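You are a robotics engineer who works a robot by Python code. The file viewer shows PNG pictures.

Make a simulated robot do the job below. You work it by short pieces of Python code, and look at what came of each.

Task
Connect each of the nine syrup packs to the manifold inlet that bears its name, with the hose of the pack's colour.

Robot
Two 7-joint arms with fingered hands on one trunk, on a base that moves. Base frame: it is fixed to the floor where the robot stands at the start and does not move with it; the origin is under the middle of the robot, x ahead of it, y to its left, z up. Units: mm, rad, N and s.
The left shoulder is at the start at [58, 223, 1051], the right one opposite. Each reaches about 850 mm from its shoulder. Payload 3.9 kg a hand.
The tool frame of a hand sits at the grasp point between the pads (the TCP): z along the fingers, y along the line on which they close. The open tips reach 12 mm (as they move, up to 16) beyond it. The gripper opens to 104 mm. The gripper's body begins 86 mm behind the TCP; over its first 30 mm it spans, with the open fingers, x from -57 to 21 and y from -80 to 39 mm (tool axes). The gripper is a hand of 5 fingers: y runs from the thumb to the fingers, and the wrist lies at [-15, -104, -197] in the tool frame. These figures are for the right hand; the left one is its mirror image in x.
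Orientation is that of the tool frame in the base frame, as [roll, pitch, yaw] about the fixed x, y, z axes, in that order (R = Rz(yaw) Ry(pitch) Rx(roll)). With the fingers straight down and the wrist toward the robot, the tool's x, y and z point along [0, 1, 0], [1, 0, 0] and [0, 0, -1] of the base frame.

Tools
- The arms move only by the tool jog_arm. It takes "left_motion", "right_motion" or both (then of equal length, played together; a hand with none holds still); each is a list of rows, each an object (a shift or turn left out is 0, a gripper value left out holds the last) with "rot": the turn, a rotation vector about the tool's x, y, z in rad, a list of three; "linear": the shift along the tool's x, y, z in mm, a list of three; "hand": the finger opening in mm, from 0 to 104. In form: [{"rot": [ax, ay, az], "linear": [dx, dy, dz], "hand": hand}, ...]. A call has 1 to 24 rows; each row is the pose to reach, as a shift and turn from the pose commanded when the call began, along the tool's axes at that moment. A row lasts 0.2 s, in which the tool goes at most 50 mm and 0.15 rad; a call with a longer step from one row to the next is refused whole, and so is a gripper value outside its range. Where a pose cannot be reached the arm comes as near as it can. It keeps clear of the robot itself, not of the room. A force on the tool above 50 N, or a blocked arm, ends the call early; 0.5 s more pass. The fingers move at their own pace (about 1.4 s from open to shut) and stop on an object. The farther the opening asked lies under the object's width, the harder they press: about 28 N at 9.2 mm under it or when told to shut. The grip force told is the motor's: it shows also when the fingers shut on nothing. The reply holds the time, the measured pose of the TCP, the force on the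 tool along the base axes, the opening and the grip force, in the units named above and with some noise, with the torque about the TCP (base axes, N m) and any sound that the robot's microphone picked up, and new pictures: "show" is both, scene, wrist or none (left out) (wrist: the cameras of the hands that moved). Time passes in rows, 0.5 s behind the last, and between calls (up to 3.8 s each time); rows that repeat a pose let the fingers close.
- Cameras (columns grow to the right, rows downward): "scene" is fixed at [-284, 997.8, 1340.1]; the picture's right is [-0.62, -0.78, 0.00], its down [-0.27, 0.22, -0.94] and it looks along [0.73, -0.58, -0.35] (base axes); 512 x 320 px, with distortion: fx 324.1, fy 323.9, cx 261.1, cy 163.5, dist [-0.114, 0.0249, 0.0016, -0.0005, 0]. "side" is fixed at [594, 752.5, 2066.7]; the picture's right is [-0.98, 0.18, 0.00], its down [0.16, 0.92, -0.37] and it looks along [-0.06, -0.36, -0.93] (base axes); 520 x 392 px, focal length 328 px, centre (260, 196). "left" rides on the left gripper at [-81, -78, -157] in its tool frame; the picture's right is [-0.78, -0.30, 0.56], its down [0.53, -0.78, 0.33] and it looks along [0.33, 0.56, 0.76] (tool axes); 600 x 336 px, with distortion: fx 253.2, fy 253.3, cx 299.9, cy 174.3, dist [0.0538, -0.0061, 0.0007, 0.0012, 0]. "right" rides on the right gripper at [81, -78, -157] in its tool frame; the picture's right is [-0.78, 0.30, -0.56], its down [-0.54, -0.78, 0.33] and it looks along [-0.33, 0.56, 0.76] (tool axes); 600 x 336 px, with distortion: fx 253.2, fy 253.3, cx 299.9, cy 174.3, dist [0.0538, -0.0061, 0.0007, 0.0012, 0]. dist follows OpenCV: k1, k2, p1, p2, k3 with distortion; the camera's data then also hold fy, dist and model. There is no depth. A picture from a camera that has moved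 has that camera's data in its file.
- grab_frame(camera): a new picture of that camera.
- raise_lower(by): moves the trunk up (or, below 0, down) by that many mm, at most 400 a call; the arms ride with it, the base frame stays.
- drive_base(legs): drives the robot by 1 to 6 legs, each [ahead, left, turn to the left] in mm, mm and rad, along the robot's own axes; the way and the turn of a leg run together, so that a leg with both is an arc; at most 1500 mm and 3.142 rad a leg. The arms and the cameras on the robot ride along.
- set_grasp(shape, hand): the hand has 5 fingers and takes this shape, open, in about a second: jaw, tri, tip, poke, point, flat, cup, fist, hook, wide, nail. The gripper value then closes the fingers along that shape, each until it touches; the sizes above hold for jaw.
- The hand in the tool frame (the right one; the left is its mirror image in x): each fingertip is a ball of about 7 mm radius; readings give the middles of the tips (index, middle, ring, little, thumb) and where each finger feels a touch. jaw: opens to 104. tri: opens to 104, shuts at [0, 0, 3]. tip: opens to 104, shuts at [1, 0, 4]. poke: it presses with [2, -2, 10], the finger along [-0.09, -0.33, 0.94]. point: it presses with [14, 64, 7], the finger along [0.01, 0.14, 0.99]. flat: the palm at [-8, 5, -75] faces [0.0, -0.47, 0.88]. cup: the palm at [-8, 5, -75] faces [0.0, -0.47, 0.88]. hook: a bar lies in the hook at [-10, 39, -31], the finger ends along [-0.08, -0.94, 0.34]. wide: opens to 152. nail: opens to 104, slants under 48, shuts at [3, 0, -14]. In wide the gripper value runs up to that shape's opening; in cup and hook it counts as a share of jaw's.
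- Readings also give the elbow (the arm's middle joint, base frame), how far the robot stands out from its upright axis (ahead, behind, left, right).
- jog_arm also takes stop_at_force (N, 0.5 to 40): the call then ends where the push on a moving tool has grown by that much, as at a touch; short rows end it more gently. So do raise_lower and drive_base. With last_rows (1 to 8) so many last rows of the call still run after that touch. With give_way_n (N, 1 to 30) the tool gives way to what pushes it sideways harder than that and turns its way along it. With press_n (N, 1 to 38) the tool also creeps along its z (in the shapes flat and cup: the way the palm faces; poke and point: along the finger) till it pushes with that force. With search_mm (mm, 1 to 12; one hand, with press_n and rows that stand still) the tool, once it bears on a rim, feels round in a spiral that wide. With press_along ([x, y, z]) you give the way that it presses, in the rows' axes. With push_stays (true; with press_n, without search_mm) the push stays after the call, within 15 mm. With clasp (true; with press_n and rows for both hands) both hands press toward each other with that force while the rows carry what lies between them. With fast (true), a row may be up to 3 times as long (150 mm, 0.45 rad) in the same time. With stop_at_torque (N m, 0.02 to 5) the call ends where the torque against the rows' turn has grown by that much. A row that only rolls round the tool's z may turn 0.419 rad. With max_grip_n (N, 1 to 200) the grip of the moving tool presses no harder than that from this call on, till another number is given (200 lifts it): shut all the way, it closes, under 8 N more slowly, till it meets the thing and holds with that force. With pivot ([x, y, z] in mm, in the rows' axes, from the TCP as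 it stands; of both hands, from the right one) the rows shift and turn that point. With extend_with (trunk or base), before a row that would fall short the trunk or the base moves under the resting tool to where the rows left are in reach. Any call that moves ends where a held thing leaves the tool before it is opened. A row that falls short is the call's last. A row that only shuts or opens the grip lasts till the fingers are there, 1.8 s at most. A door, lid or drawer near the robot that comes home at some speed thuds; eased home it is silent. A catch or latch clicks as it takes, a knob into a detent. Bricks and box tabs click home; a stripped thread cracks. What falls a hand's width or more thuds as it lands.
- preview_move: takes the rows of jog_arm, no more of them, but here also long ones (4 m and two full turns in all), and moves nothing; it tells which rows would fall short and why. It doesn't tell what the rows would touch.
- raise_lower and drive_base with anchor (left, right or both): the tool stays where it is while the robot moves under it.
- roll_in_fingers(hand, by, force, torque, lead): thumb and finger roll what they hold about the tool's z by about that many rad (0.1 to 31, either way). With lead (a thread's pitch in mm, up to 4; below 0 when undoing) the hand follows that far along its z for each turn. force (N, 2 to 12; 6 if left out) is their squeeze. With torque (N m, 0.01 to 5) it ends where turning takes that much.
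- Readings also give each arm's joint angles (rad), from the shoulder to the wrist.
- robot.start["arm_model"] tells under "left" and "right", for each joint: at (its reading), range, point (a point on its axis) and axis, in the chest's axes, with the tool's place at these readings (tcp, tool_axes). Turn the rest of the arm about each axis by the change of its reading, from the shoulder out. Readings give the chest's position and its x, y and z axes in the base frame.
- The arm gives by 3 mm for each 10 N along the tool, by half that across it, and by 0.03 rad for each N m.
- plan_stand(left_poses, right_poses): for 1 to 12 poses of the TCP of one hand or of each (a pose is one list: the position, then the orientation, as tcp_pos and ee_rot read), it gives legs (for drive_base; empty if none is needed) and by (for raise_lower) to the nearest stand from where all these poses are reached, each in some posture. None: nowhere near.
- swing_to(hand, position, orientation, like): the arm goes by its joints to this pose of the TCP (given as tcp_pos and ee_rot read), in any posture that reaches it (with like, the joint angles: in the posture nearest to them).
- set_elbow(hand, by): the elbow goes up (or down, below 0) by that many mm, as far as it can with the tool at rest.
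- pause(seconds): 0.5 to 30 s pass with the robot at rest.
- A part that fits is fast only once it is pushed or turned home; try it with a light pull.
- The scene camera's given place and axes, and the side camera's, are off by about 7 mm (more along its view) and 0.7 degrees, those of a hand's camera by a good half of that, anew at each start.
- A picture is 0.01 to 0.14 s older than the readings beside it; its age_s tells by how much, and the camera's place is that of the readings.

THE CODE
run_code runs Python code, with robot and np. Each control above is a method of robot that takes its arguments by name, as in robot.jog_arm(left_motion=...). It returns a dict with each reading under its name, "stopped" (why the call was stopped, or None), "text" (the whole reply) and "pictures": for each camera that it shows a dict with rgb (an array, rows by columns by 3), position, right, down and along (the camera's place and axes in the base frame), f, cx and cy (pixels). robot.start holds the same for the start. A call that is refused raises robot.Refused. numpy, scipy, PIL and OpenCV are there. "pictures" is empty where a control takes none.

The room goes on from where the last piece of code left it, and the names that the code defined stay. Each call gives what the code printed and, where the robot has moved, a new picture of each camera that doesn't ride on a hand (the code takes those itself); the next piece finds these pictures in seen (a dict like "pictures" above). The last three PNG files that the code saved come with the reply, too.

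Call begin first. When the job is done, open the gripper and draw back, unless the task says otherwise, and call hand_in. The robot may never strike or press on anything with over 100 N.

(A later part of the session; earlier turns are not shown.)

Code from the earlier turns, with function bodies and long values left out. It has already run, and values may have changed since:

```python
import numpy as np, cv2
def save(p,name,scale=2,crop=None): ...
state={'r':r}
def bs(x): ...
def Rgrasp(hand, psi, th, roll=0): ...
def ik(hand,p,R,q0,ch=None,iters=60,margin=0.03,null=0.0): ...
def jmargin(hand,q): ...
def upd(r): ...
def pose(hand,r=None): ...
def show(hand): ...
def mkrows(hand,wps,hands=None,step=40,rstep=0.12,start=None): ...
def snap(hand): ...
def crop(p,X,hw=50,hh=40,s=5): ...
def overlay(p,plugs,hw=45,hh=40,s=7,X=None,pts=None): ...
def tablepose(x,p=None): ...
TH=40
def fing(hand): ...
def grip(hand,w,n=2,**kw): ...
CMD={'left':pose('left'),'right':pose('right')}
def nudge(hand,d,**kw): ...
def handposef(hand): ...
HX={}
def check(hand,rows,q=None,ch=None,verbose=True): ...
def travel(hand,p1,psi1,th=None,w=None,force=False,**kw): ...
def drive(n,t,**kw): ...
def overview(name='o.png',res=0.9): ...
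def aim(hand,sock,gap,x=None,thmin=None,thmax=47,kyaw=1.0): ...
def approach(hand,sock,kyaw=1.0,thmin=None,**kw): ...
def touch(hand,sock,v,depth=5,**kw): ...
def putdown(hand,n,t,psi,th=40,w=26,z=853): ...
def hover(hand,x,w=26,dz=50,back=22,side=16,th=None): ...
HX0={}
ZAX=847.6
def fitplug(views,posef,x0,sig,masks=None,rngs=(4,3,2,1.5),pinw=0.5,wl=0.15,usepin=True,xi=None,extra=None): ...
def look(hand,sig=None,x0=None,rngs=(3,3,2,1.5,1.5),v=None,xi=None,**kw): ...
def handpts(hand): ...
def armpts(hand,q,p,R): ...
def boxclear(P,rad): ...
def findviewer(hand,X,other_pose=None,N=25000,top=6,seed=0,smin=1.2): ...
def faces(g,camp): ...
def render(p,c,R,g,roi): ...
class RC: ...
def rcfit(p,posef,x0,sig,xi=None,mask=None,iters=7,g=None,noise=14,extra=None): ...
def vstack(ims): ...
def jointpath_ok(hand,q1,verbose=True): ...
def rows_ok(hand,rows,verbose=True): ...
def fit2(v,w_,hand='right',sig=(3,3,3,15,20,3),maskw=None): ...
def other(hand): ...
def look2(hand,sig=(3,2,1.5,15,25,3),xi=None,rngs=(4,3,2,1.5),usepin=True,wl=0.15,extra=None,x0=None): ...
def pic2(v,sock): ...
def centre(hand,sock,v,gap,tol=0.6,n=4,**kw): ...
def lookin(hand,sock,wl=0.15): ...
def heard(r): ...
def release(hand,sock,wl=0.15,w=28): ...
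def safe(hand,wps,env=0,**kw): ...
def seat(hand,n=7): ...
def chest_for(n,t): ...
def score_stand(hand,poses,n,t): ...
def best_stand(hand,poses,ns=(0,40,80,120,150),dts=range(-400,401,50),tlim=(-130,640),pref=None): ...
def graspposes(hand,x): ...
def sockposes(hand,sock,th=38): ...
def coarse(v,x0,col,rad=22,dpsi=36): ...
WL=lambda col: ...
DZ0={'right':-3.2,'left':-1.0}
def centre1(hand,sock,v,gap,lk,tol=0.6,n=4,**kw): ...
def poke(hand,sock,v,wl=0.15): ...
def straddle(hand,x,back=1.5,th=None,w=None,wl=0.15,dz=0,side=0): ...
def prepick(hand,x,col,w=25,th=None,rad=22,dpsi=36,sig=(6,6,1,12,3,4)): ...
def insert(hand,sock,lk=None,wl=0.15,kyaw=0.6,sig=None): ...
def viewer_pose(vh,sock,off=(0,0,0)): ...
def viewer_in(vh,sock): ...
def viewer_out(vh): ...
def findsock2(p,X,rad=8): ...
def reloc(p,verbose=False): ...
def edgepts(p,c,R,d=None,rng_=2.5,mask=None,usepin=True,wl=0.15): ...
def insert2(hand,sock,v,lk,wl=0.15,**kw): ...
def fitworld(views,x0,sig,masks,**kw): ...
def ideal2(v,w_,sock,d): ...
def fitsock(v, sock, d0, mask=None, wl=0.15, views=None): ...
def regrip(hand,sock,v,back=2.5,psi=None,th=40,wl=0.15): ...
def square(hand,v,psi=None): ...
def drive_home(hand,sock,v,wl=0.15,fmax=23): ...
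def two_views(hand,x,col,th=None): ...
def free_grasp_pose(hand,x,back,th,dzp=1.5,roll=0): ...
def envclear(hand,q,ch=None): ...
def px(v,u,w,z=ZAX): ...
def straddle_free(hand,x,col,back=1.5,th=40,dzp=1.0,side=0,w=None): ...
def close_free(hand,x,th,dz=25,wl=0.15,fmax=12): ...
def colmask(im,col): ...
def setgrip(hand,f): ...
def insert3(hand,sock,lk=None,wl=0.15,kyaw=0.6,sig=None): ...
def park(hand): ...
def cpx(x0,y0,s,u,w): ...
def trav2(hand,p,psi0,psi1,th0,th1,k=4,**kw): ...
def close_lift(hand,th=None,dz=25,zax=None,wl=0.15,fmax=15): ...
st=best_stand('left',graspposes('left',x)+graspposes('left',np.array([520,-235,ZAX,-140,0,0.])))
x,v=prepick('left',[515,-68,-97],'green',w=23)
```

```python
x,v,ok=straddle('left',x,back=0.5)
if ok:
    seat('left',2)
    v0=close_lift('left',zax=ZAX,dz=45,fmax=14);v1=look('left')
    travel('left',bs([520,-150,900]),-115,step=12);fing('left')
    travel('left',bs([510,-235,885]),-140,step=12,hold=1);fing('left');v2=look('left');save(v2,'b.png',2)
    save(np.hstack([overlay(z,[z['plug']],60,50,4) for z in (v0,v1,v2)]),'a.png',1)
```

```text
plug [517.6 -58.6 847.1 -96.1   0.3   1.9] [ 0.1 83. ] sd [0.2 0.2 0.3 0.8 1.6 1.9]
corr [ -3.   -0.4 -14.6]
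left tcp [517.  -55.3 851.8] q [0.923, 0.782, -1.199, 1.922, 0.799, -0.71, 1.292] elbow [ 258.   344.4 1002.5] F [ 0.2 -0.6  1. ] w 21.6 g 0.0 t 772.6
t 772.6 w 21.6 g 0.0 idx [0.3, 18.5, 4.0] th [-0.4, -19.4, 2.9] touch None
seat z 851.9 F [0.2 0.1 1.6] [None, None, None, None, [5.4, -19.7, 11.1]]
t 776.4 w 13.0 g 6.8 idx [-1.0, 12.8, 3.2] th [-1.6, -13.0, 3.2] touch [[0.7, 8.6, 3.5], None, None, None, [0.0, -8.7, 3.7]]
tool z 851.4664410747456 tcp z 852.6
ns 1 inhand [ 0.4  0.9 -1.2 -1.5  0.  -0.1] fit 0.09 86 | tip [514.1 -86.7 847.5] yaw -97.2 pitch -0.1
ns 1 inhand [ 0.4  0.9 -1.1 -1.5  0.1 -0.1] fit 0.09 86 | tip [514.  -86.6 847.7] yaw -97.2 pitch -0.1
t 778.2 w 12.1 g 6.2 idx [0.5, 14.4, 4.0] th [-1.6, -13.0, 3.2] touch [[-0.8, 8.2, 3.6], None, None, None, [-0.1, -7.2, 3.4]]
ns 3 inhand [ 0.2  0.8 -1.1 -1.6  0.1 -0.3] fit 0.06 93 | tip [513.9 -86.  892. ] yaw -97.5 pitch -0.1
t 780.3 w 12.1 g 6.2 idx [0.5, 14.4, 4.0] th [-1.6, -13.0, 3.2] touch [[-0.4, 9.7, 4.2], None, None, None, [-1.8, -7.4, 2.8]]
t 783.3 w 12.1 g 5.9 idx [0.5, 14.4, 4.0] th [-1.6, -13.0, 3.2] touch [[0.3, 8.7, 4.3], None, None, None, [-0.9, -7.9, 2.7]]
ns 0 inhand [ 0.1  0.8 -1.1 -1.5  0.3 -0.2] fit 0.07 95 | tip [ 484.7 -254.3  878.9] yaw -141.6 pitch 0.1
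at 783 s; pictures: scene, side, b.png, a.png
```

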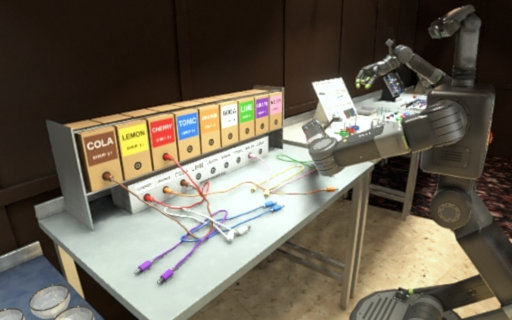

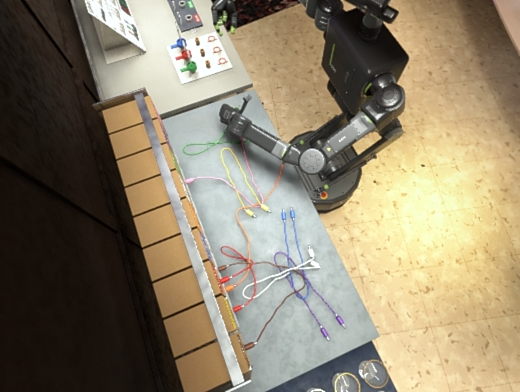

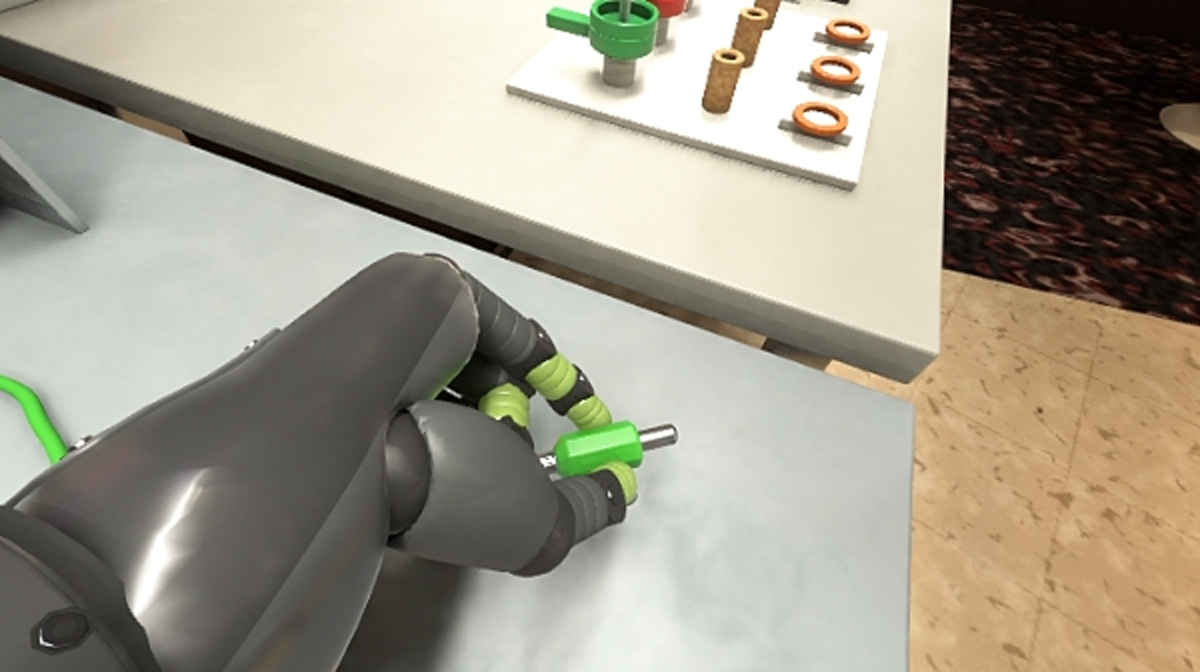

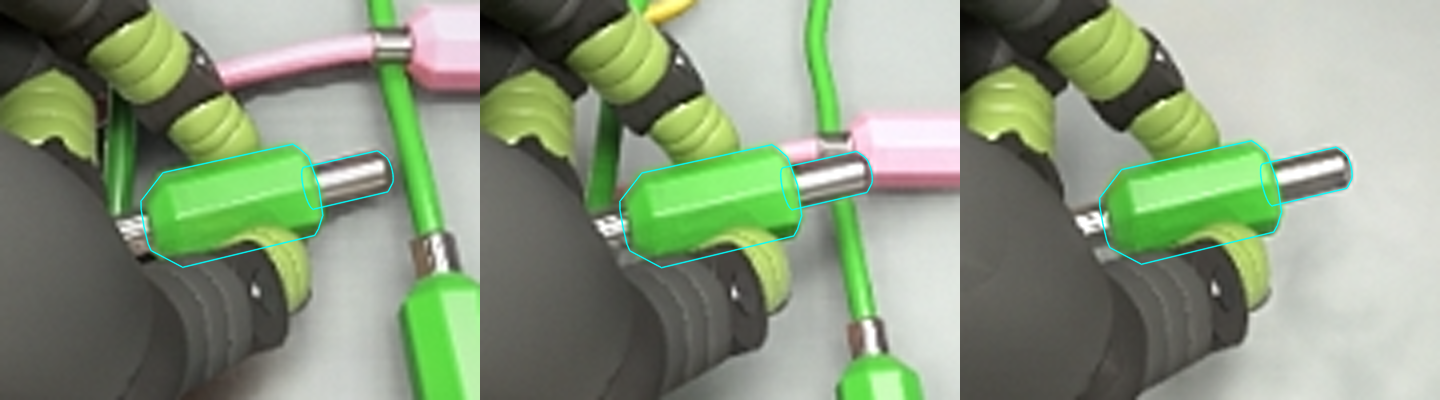

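```python
v=putdown('left',515,-240,-120,th=40,z=853)
nudge('left',[0,0,40],hold=1);v=snap('left');save(v,'a.png',2)
travel('left',bs([480,0,1030]),-100);park('left');overview('b.png')
```

```text
left tcp [ 514.5 -241.1  852. ] q [1.148, 0.284, -1.396, 1.48, 1.216, -0.648, 0.812] elbow [ 348.8  200.2 1009.9] F [-0.9  0.7 -0.6] w 11.8 g 6.3 t 786.8
t 786.8 w 11.8 g 6.3 idx [-1.0, 13.2, 4.6] th [-0.3, -14.7, 3.0] touch [[-1.3, 8.5, 3.9], None, None, None, [-1.2, -8.0, 3.3]]
t 788.8 w 23.0 g 0.1 idx [-0.1, 20.2, 4.1] th [0.0, -20.8, 3.4] touch None
at 795 s; pictures: scene, side, a.png, b.png
```

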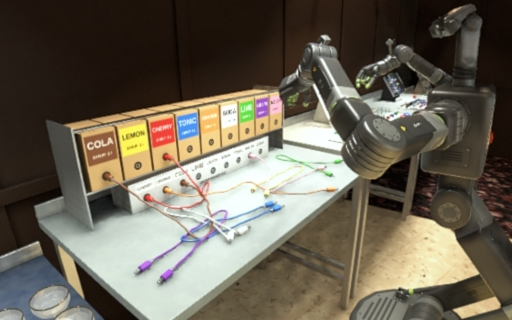

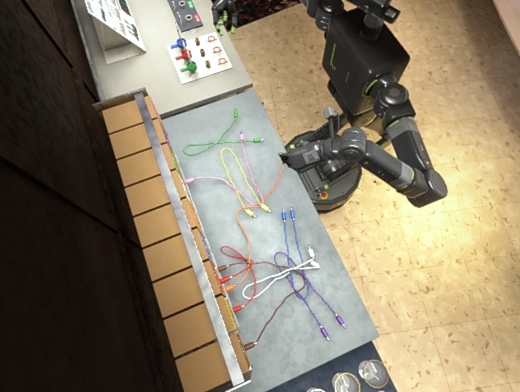

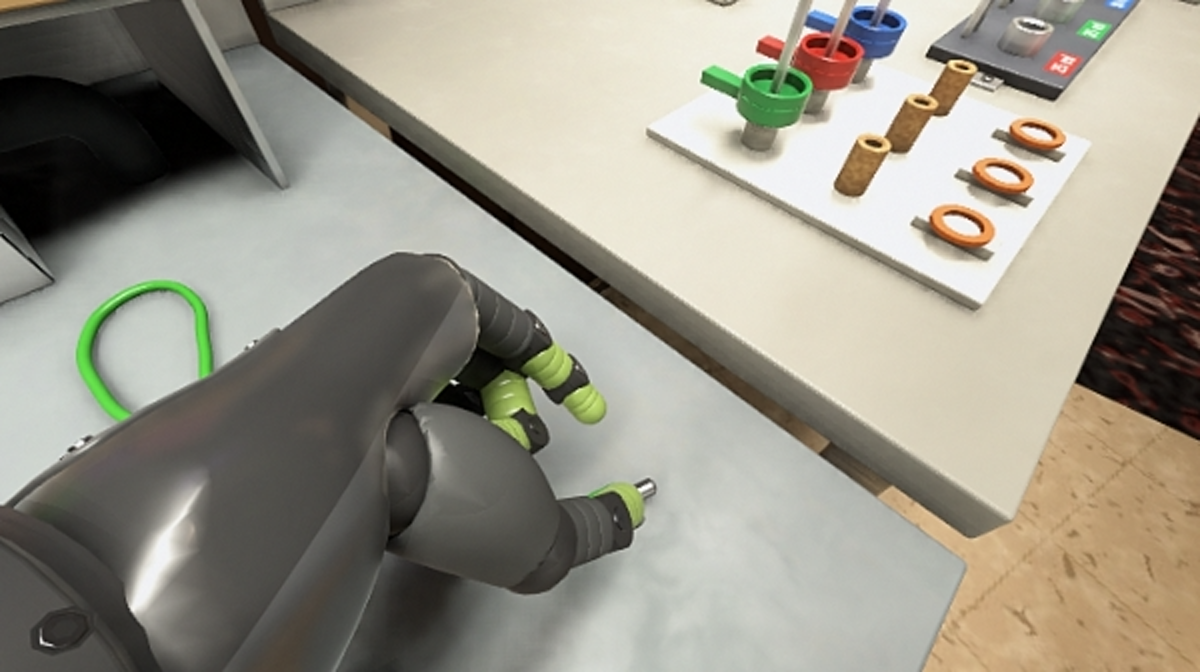

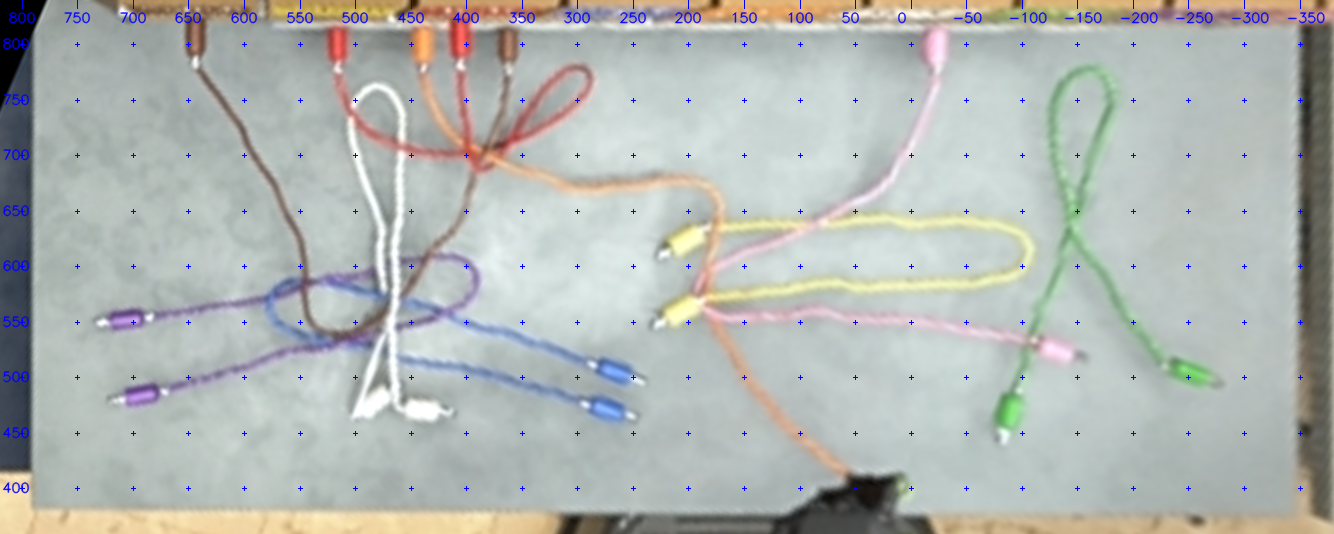

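```python
x=np.array([562,212,853,115,-10,0.])
st=best_stand('right',graspposes('right',x));drive(*st);show('right')
v=reloc(hover('right',x,w=25,side=26));x=coarse(v,x,'yellow');x[4]=-10
x,im=two_views('right',x,'yellow');save(im,'a.png',1);save(snap('right'),'b.png',2)
```

```text
[(np.float64(0.42), 80, 9), (np.float64(0.47), 120, 9), (np.float64(0.49), 150, 9), (np.float64(0.51), 40, 59), (np.float64(0.57), 80, 59)]
base [81.2 11.1  0. ] 1.1
right tcp [ 511.7 -253.2 1173.2] q [1.618, 1.429, -0.991, 2.056, 1.714, -1.169, 1.112] elbow [ 176.6 -530.6 1164.9] F [-0.5  0.5 -0.5] w 30.2 g 0.0 t 796.7
  !! off target 3.7 0.005
right tcp [551.1 177.8 906.4] q [1.264, 0.279, -1.426, 1.585, 1.045, -0.709, 1.169] elbow [ 410.1 -278.2 1042.7] F [-0.5 -0.1 -0.5] w 22.5 g 0.0 t 801.7
coarse [  0.8 562.  217.5 119. ]
right tcp [550.4 183.2 908.2] q [1.285, 0.26, -1.436, 1.522, 1.194, -0.682, 1.002] elbow [ 413.7 -274.8 1049.7] F [-0.6 -0.6  0.1] w 22.5 g 0.1 t 802.5
plug [564.  218.1 849.7 120.8  -5.5   0.3] [  0.1 169. ] sd [0.1 0.4 0.7 0.6 1.4 3.4]
at 804 s; pictures: scene, side, a.png, b.png
```

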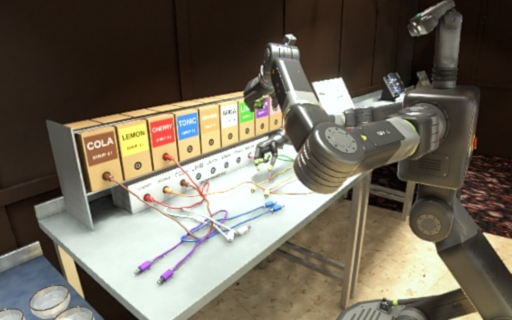

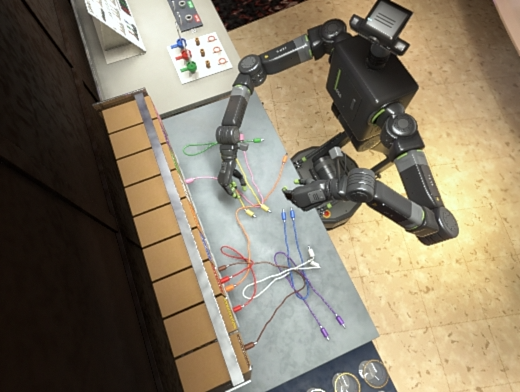

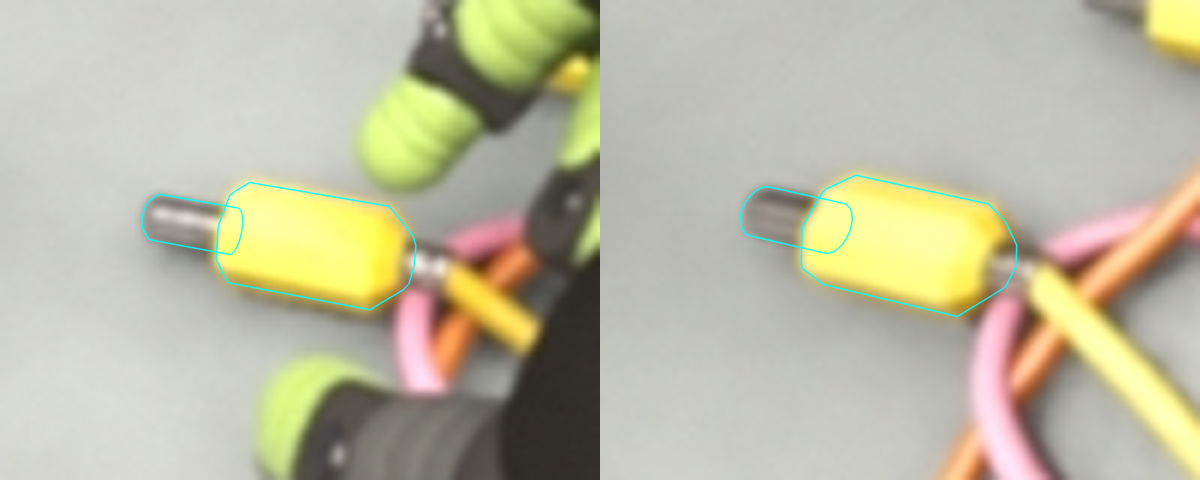

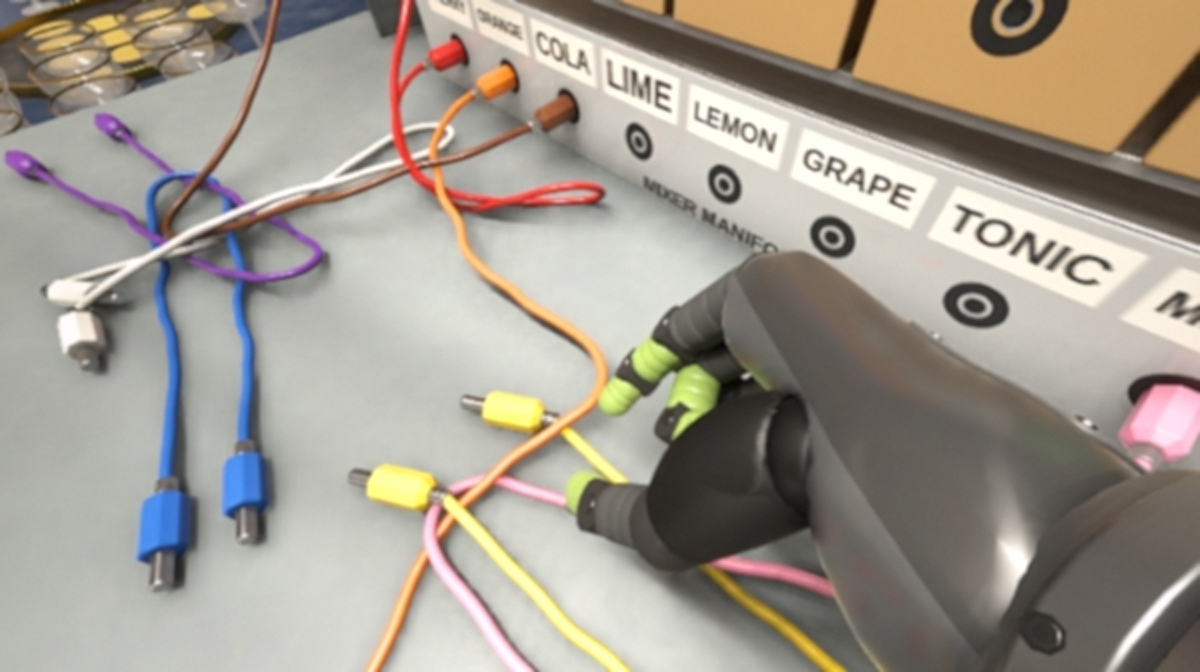

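```python
x[2]=848.8
x,v,ok=straddle('right',x,back=0.5,th=38)
if ok:
    seat('right',5);nudge('right',[0,0,0.8],hold=1)
    v0=close_lift('right',th=38+5,zax=848.8,dz=30,fmax=15);v1=look('right')
    save(np.hstack([overlay(z,[z['plug']],60,50,5) for z in (v0,v1)]),'a.png',1)
```

```text
plug [561.8 217.4 848.8 121.3  -5.9   0.3] [ 0.1 80. ] sd [0.2 0.2 0.3 0.8 1.5 2. ]
corr [ -1.2  -0.8 -14.5]
right tcp [565.2 215.2 855.1] q [1.234, 0.115, -1.487, 1.285, 1.251, -0.607, 0.833] elbow [ 411.2 -226.  1031.2] F [-0.1  0.1 -0.4] w 22.5 g 0.1 t 808.7
t 808.7 w 22.5 g 0.1 idx [-0.4, 19.9, 3.6] th [0.3, -20.3, 2.7] touch None
seat z 853.0 F [ 0.5 -0.   0.9] [None, None, None, None, [-6.0, -21.6, 11.9]]
t 812.1 w 12.7 g 6.8 idx [0.4, 11.1, 4.5] th [0.5, -15.1, 3.5] touch [[1.0, 6.5, 3.5], None, None, None, [-0.3, -10.0, 3.2]]
tool z 853.1147763892754 tcp z 852.7
ns 3 inhand [ 1.2  0.9 -1.6  4.  -3.   0.2] fit 0.11 100 | tip [546.5 241.9 846.2] yaw 125.2 pitch -5.1
ns 3 inhand [ 1.2  0.9 -1.6  4.  -3.   0.2] fit 0.12 101 | tip [546.4 241.9 846.2] yaw 125.2 pitch -5.2
t 813.4 w 12.7 g 7.0 idx [0.4, 11.1, 4.5] th [0.5, -15.1, 3.5] touch [[1.2, 5.8, 4.1], None, None, None, [0.4, -9.5, 3.2]]
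ns 3 inhand [ 1.3  0.8 -1.6  3.4 -3.   0.2] fit 0.1 101 | tip [546.9 242.8 876.4] yaw 124.4 pitch -5.2
at 814 s; pictures: scene, side, a.png
```

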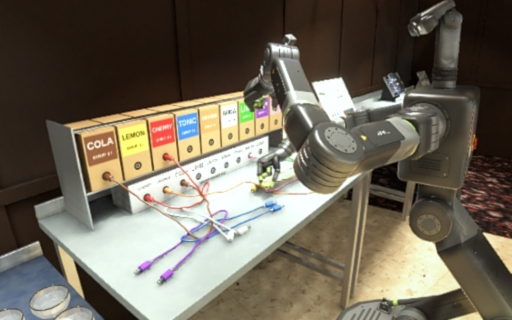

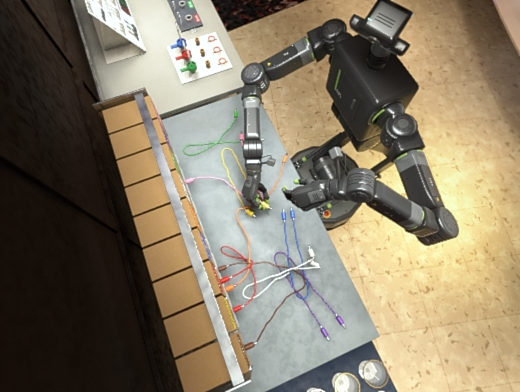

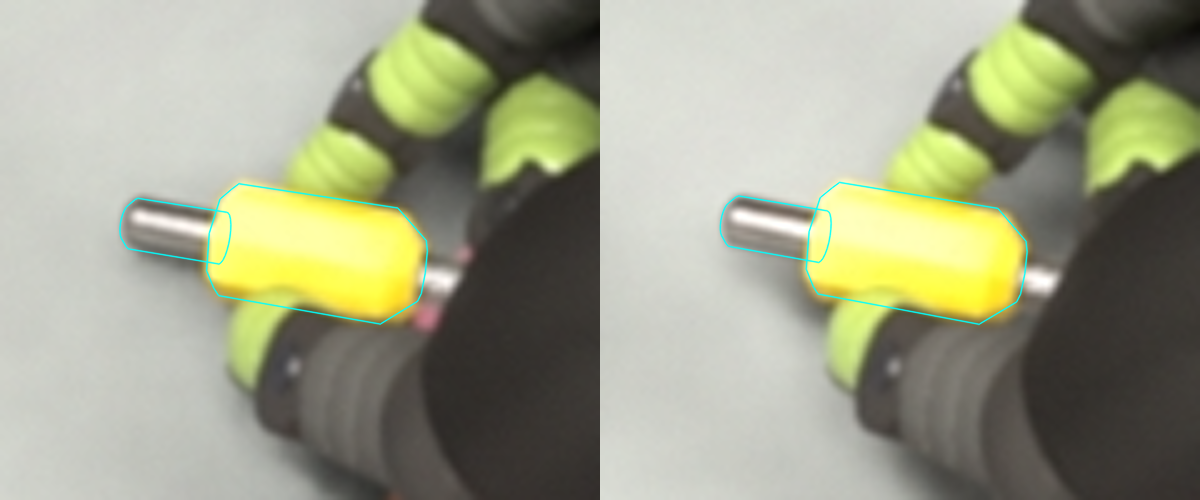

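```python
setgrip('right',14);upd(robot.pause(seconds=0.5));fing('right');print([l for l in state['r']['text'].split('\n') if ':' not in l or 'grip' in l or 'squee' in l])
v1=look('right')
```

```text
t 814.4 w 10.8 g 6.4 idx [1.1, 12.1, 5.0] th [1.4, -15.2, 2.7] touch [[1.3, 6.8, 4.1], None, None, None, [1.5, -9.0, 3.7]]
t 814.9 w 10.5 g 5.7 idx [1.1, 12.1, 5.0] th [1.4, -15.2, 2.7] touch [[0.4, 6.9, 4.0], None, None, None, [1.1, -9.6, 2.9]]
['left_gripper_width: 23.0', 'right_gripper_width: 10.5']
ns 3 inhand [ 2.   0.3 -1.6  1.6 -3.5  0.3] fit 0.11 99 | tip [547.6 244.4 876. ] yaw 122.6 pitch -5.7
at 815 s; pictures: scene, side
```

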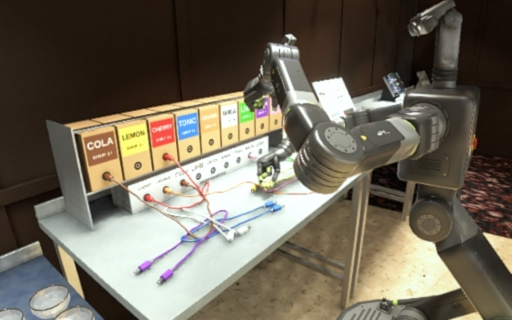

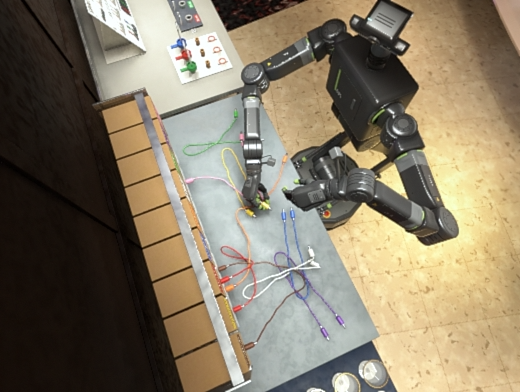

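```python
travel('right',bs([570,130,940]),110,th=40,step=15);fing('right')
travel('right',bs([560,-100,1060]),95,th=50,step=18);fing('right')
travel('right',bs([540,-260,1150]),90,th=60,step=15,hold=1);fing('right');show('right')
overview('b.png')
```

```text
t 816.7 w 10.5 g 6.4 idx [0.5, 11.8, 4.3] th [1.4, -15.2, 2.7] touch [[1.0, 6.4, 3.6], None, None, None, [1.3, -9.6, 2.5]]
t 820.2 w 10.4 g 6.4 idx [0.5, 11.8, 4.3] th [1.4, -15.2, 2.7] touch [[0.9, 6.7, 3.3], None, None, None, [0.8, -9.6, 3.1]]
t 823.4 w 10.4 g 5.9 idx [0.5, 11.8, 4.3] th [1.4, -15.2, 2.7] touch [[0.8, 7.0, 3.7], None, None, None, [1.5, -9.6, 4.0]]
right tcp [ 539.8 -261.2 1149. ] q [1.299, 1.482, -0.965, 1.873, 2.208, -0.812, 0.625] elbow [ 161.7 -533.7 1149.6] F [ 0.3  0.  -1.1] w 10.4 g 5.9 t 823.4
at 824 s; pictures: scene, side, b.png
```

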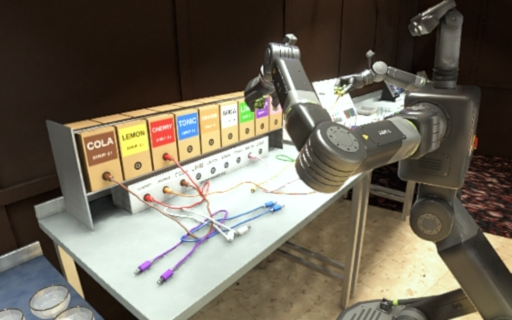

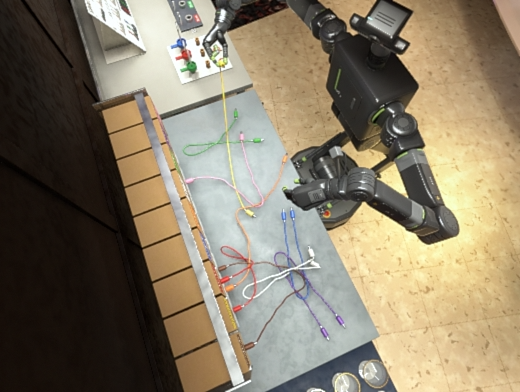

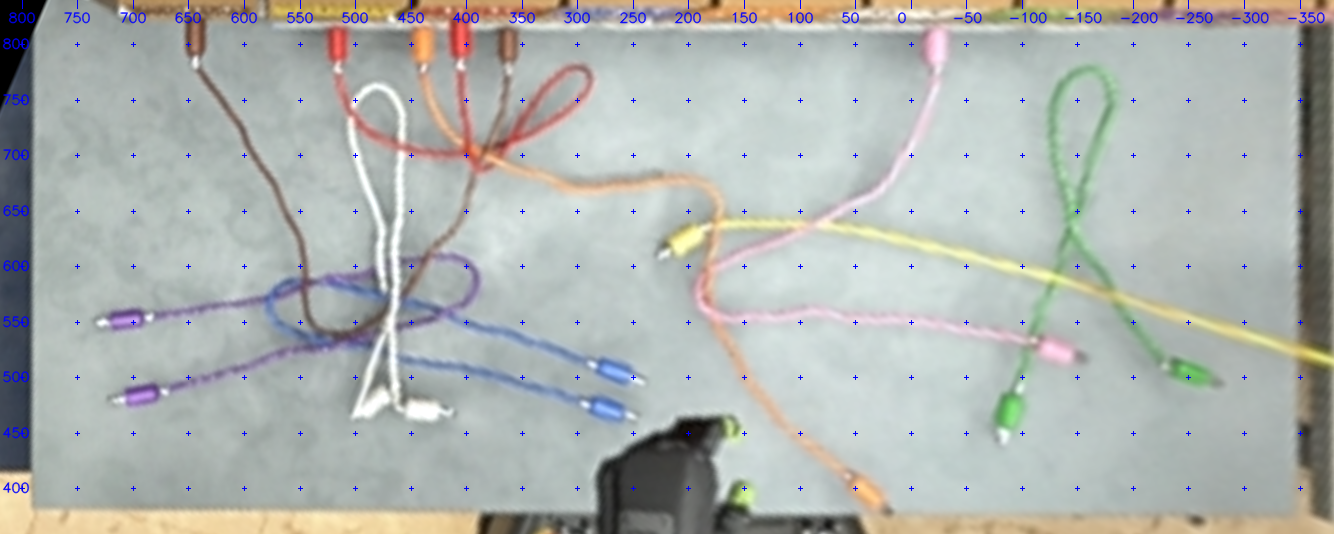

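```python
drive(81,-110,stop_at_force=4);fing('right');show('right');overview('a.png')
r=nudge('right',[0,-70,10],step=8,hold=1,stop_at_force=4);fing('right');show('right');overview('b.png')
```

```text
base [  79.3 -114.7    0. ] 0.93
t 826.8 w 11.9 g 14.1 idx [0.4, 11.2, 3.9] th [1.0, -15.0, 2.9] touch [[1.3, 7.4, 3.9], None, None, None, [0.1, -10.1, 2.6]]
right tcp [ 538.3 -383.6 1149.7] q [1.299, 1.482, -0.965, 1.873, 2.208, -0.813, 0.623] elbow [ 158.  -655.5 1153.4] F [ 0.4  1.  -0.2] w 11.9 g 14.1 t 826.8
t 830.8 w 11.0 g 6.2 idx [1.5, 12.1, 3.6] th [0.8, -14.7, 3.2] touch [[1.8, 7.0, 4.0], None, None, None, [0.8, -10.0, 1.8]]
right tcp [ 539.1 -453.5 1158.6] q [1.278, 1.524, -0.927, 1.681, 2.368, -0.972, 0.412] elbow [ 146.6 -660.  1155.2] F [-0.1 -0.2 -0.1] w 11.0 g 6.2 t 830.8
at 831 s; pictures: scene, side, a.png, b.png
```

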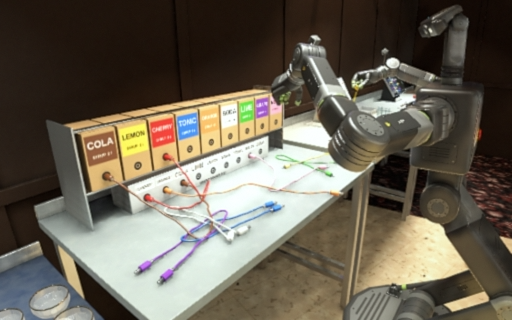

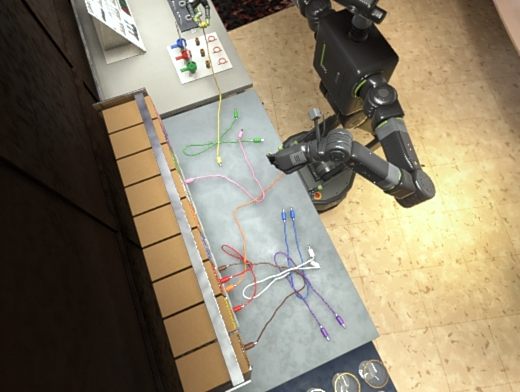

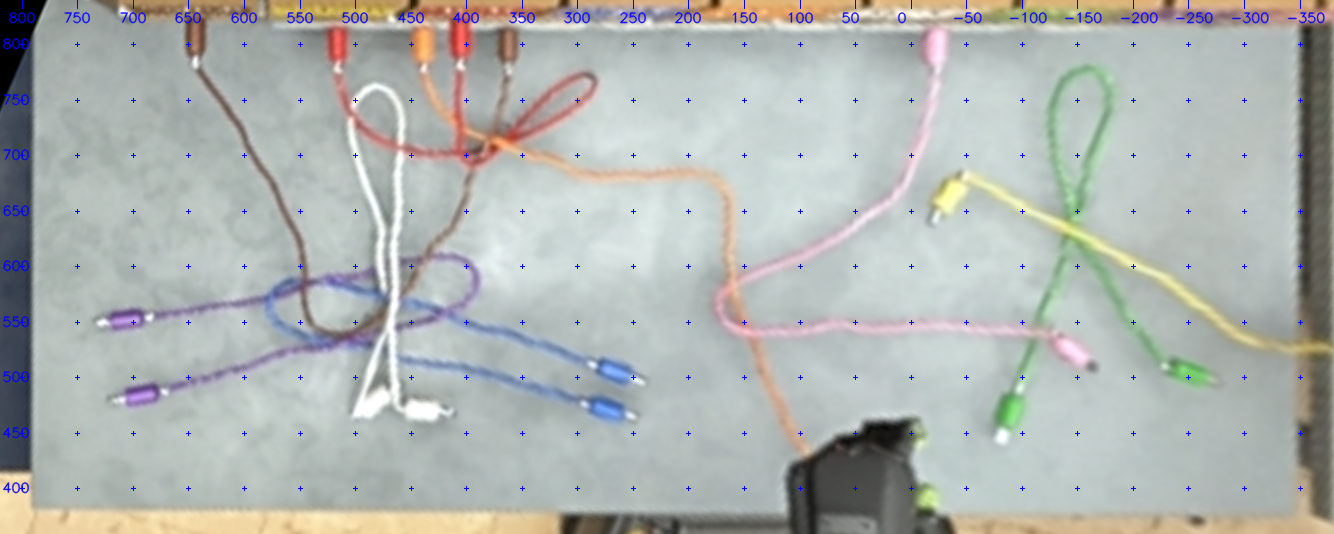

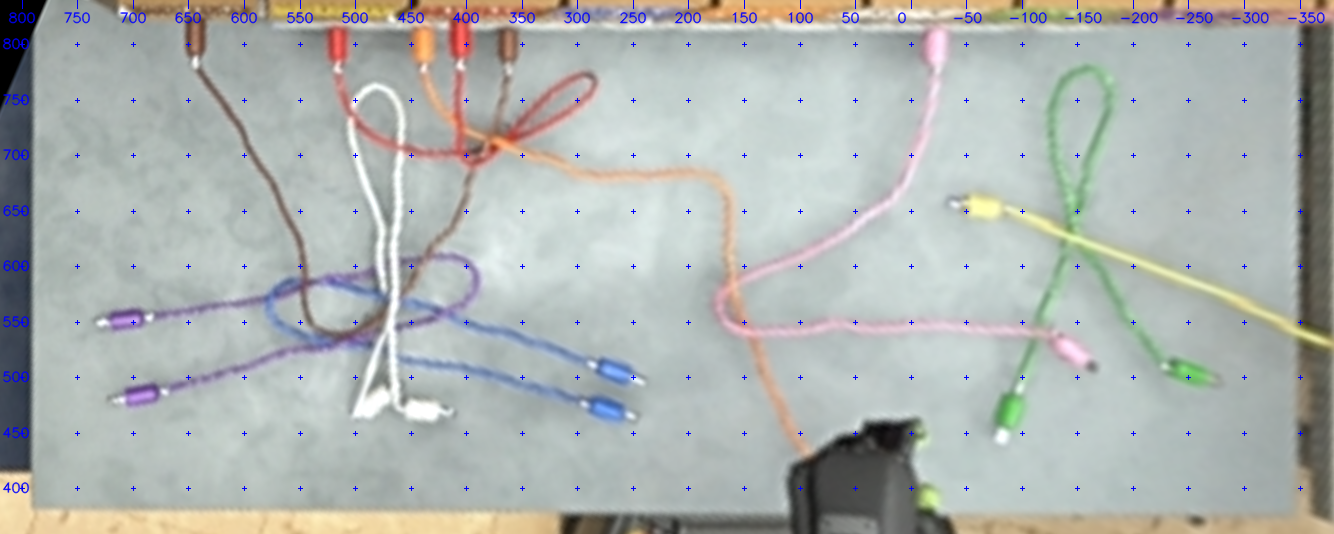

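```python
travel('right',bs([580,-280,1180]),80,th=45,step=18);fing('right')
st=best_stand('right',sockposes('right','mLEMON')+graspposes('right',np.array([715,215,ZAX,10,0,0.])));print(st)
drive(*st,stop_at_force=6);fing('right');show('right');overview('b.png')
```

```text
t 833.9 w 11.0 g 6.5 idx [1.5, 12.1, 3.6] th [0.8, -14.7, 3.2] touch [[0.9, 7.6, 4.2], None, None, None, [1.7, -10.2, 2.2]]
[(0.3, 80, 422), (0.3, 80, 472), (0.3, 120, 472), (0.3, 80, 522), (0.3, 120, 522)]
(80, np.float64(421.7285139555123))
base [ 77.7 434.2   0. ] 1.62
t 845.2 w 9.9 g 5.9 idx [1.1, 11.5, 3.1] th [0.9, -17.3, 2.9] touch [[1.1, 7.1, 4.3], None, None, None, [0.8, -10.4, 3.7]]
right tcp [ 581.2  273.7 1179.4] q [1.606, 1.084, -1.025, 1.963, 1.45, -1.138, 1.382] elbow [ 283.2  -63.2 1159.8] F [-0.2  0.   0.7] w 9.9 g 5.9 t 845.2
at 845 s; pictures: scene, side, b.png
```

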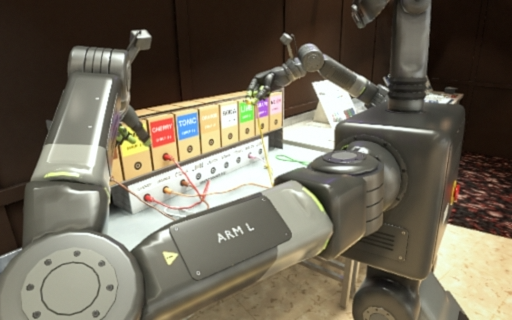

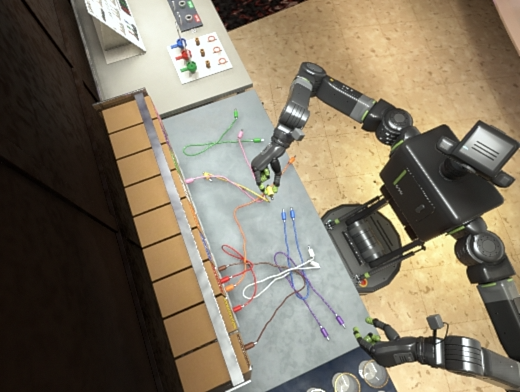

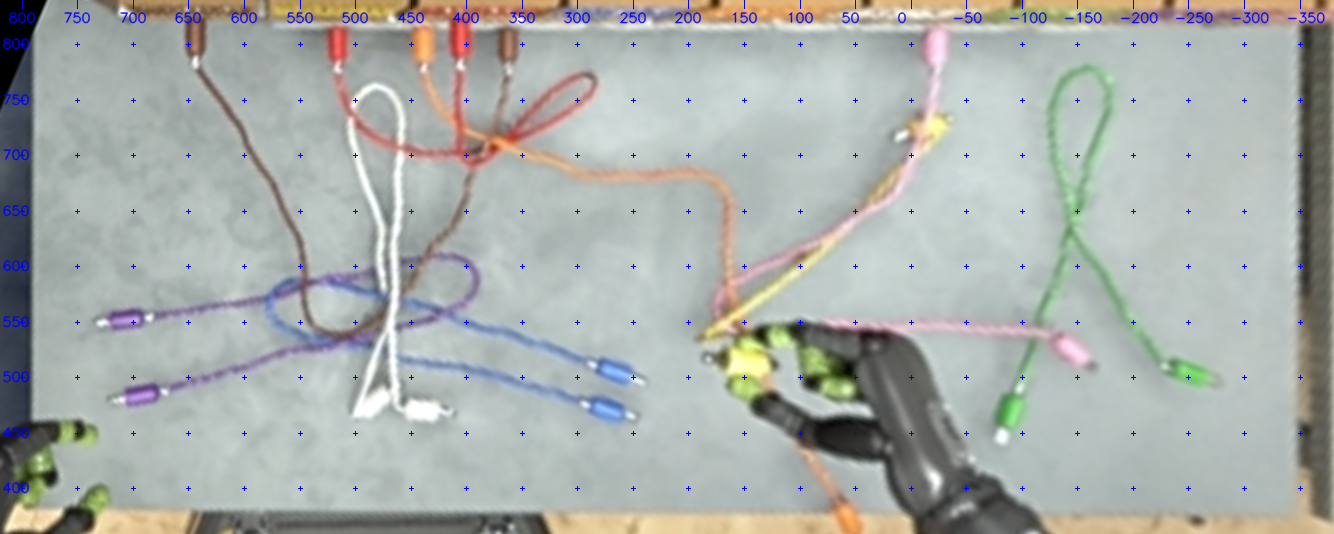

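```python
travel('right',bs([600,200,1050]),25,th=30,step=18,hold=1);fing('right')
v=reloc(snap('right'));save(v,'a.png',2)
p=robot.grab_frame(camera='side')['pictures']['side'];save(crop(p,bs([600,60,850]),75,60,7)[0],'b.png',1)
```

```text
t 847.8 w 11.4 g 6.3 idx [1.1, 11.5, 3.1] th [0.9, -17.3, 2.9] touch [[1.3, 7.1, 4.1], None, None, None, [1.4, -9.3, 2.8]]
at 848 s; pictures: scene, side, a.png, b.png
```

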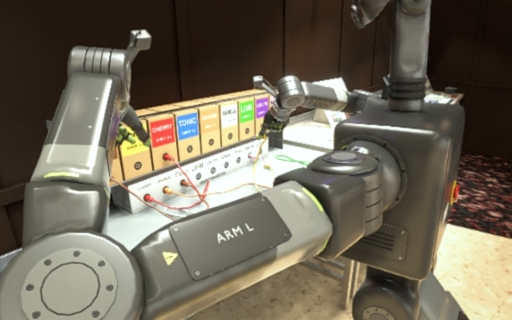

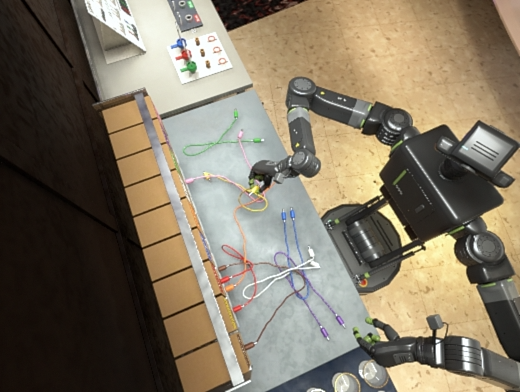

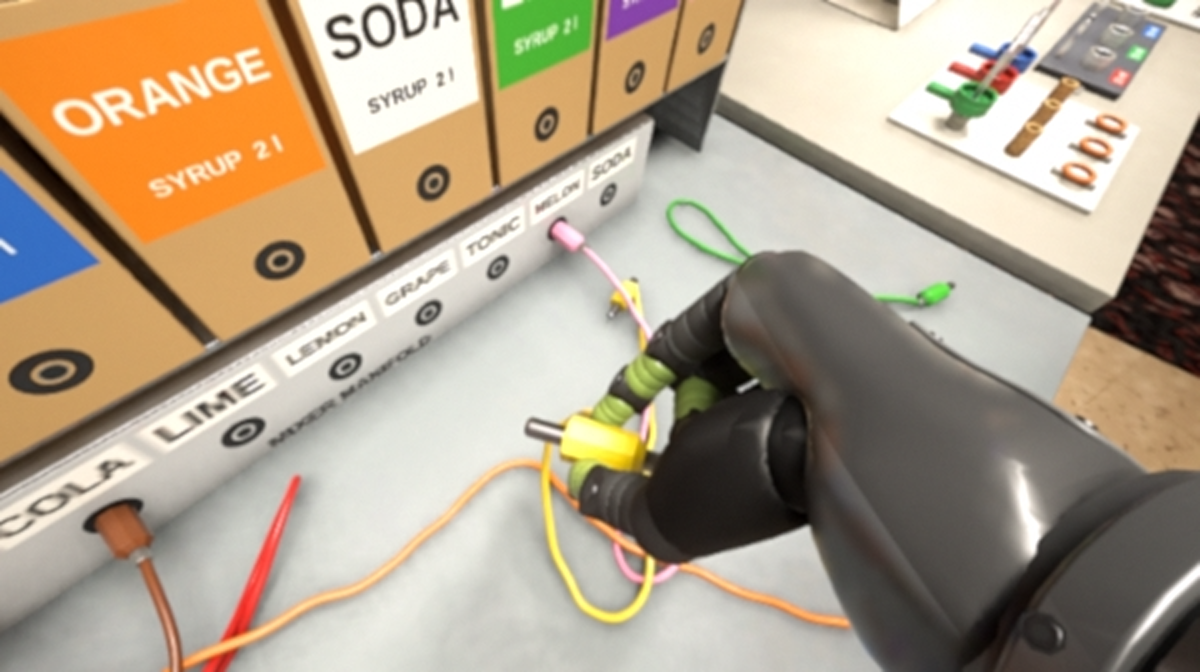

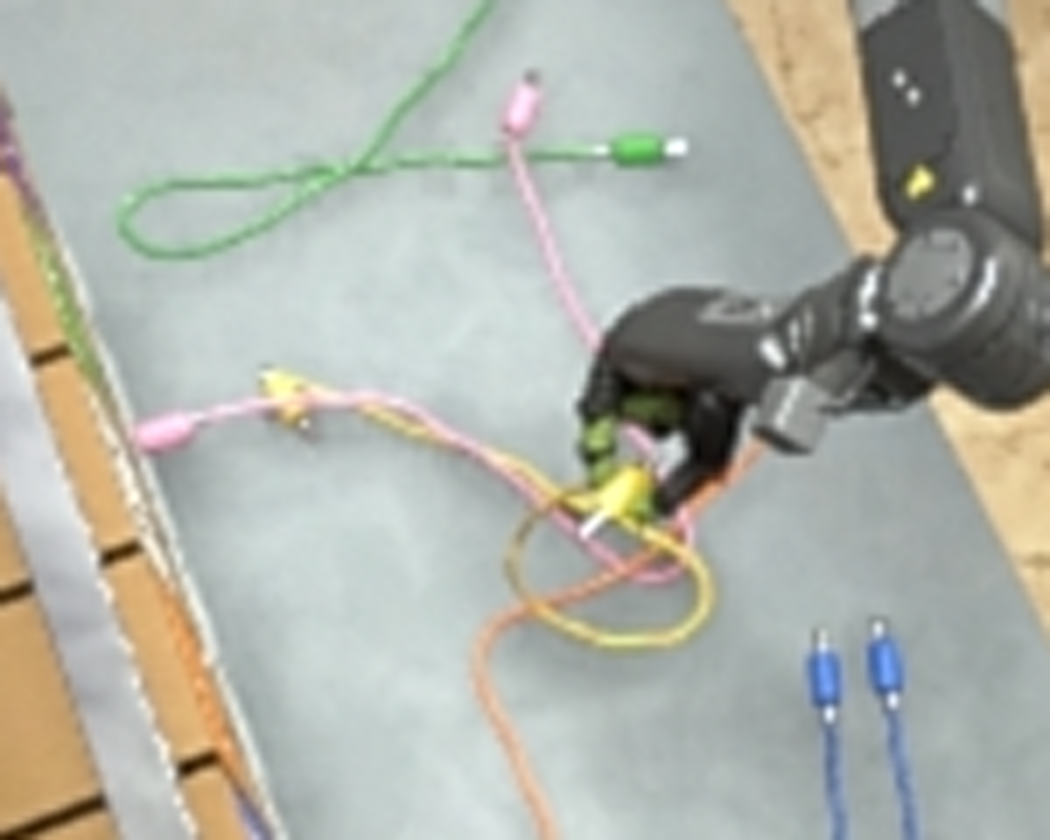

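```python
def multi(hand,pts,dry=False,**kw):
    wps=[(bs(p[:3]),Rgrasp(hand,p[3],p[4])) for p in pts]
    ok,q=check(hand,mkrows(hand,wps,step=40,rstep=0.15,start=CMD[hand]))
    if dry: return ok
    if not ok: raise RuntimeError('check')
    return safe(hand,wps,**kw)
P=[(560,100,1170,55,45),(480,0,1300,70,70),(410,-45,1380,70,85)]
print(multi('right',P+[(335,-50,1415,70,85),(390,200,1330,60,70),(520,420,1180,45,50)],dry=True))
```

```text
check: err 0.001 margin 0.03 minJ4 1.47 clear (252, 'table') qend [1.8, 0.44, -1.2, 2.23, 0.9, -1.97, 2.62]
True
at 848 s; pictures: none, as the robot has not moved
```

```python
def bestori(hand,p,q0,psis,ths,ch=None):
    out=[]
    for ps in psis:
        for th in ths:
            q,e=ik(hand,bs(p),Rgrasp(hand,ps,th),q0,ch,iters=40,null=0.1)
            if e<5e-3: out.append((round(float(min(jmargin(hand,q),q[3]-0.3)),2),ps,th))
    out.sort(reverse=True);return out[:6]
q0=np.array(state['r']['right_joint angles'])
for p in [(560,100,1170),(480,0,1300),(410,-45,1380),(335,-50,1415),(390,200,1330),(520,420,1180)]:
    print(p,bestori('right',p,q0,(10,40,70,100,130),(40,60,80,100)))
```

```text
(560, 100, 1170) [(0.69, 100, 40), (0.62, 70, 40), (0.59, 70, 60), (0.56, 70, 100), (0.45, 100, 60), (0.39, 70, 80)]
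(480, 0, 1300) [(0.7, 70, 60), (0.53, 40, 60), (0.46, 70, 80), (0.4, 40, 80), (0.34, 70, 40), (0.29, 100, 60)]
(410, -45, 1380) [(0.62, 40, 80), (0.57, 70, 80), (0.46, 40, 100), (0.32, 10, 80), (0.31, 70, 100), (0.28, 40, 60)]
(335, -50, 1415) [(0.63, 40, 80), (0.46, 40, 100), (0.45, 70, 80), (0.37, 70, 100), (0.26, 10, 60), (0.19, 10, 100)]
(390, 200, 1330) [(0.53, 100, 60), (0.36, 100, 40), (0.32, 70, 60), (0.27, 130, 40), (0.26, 130, 60), (0.22, 100, 80)]
(520, 420, 1180) [(0.79, 130, 40), (0.72, 130, 60), (0.56, 130, 80), (0.52, 100, 40), (0.45, 130, 100), (0.45, 100, 60)]
at 848 s; pictures: none, as the robot has not moved
```

```python
multi('right',[(560,100,1170,70,45),(480,0,1300,65,62),(410,-45,1380,55,80)],step=20);fing('right')
multi('right',[(345,-50,1410,52,80)],step=6,hold=2);fing('right');show('right');overview('b.png')
```

```text
check: err 0.001 margin 0.30 minJ4 1.69 clear (251, 'table') qend [1.83, 1.84, -0.82, 1.69, 2.1, -1.15, 1.21]
t 855.5 w 11.4 g 6.2 idx [1.1, 11.5, 3.1] th [0.9, -17.3, 2.9] touch [[1.1, 7.0, 4.6], None, None, None, [1.1, -9.9, 3.7]]
check: err 0.000 margin 0.67 minJ4 1.67 clear (368, 'table') qend [1.78, 1.87, -0.54, 1.67, 2.07, -1.33, 1.32]
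t 858.6 w 11.4 g 6.3 idx [1.1, 11.5, 3.1] th [0.9, -17.3, 2.9] touch [[0.8, 7.4, 4.2], None, None, None, [1.3, -10.7, 3.4]]
right tcp [ 344.4  -50.6 1410.1] q [1.766, 1.887, -0.548, 1.669, 2.089, -1.319, 1.302] elbow [  24.5 -103.1 1151.9] F [-0.4 -0.6 -0.9] w 11.4 g 6.3 t 858.6
at 859 s; pictures: scene, side, b.png
```

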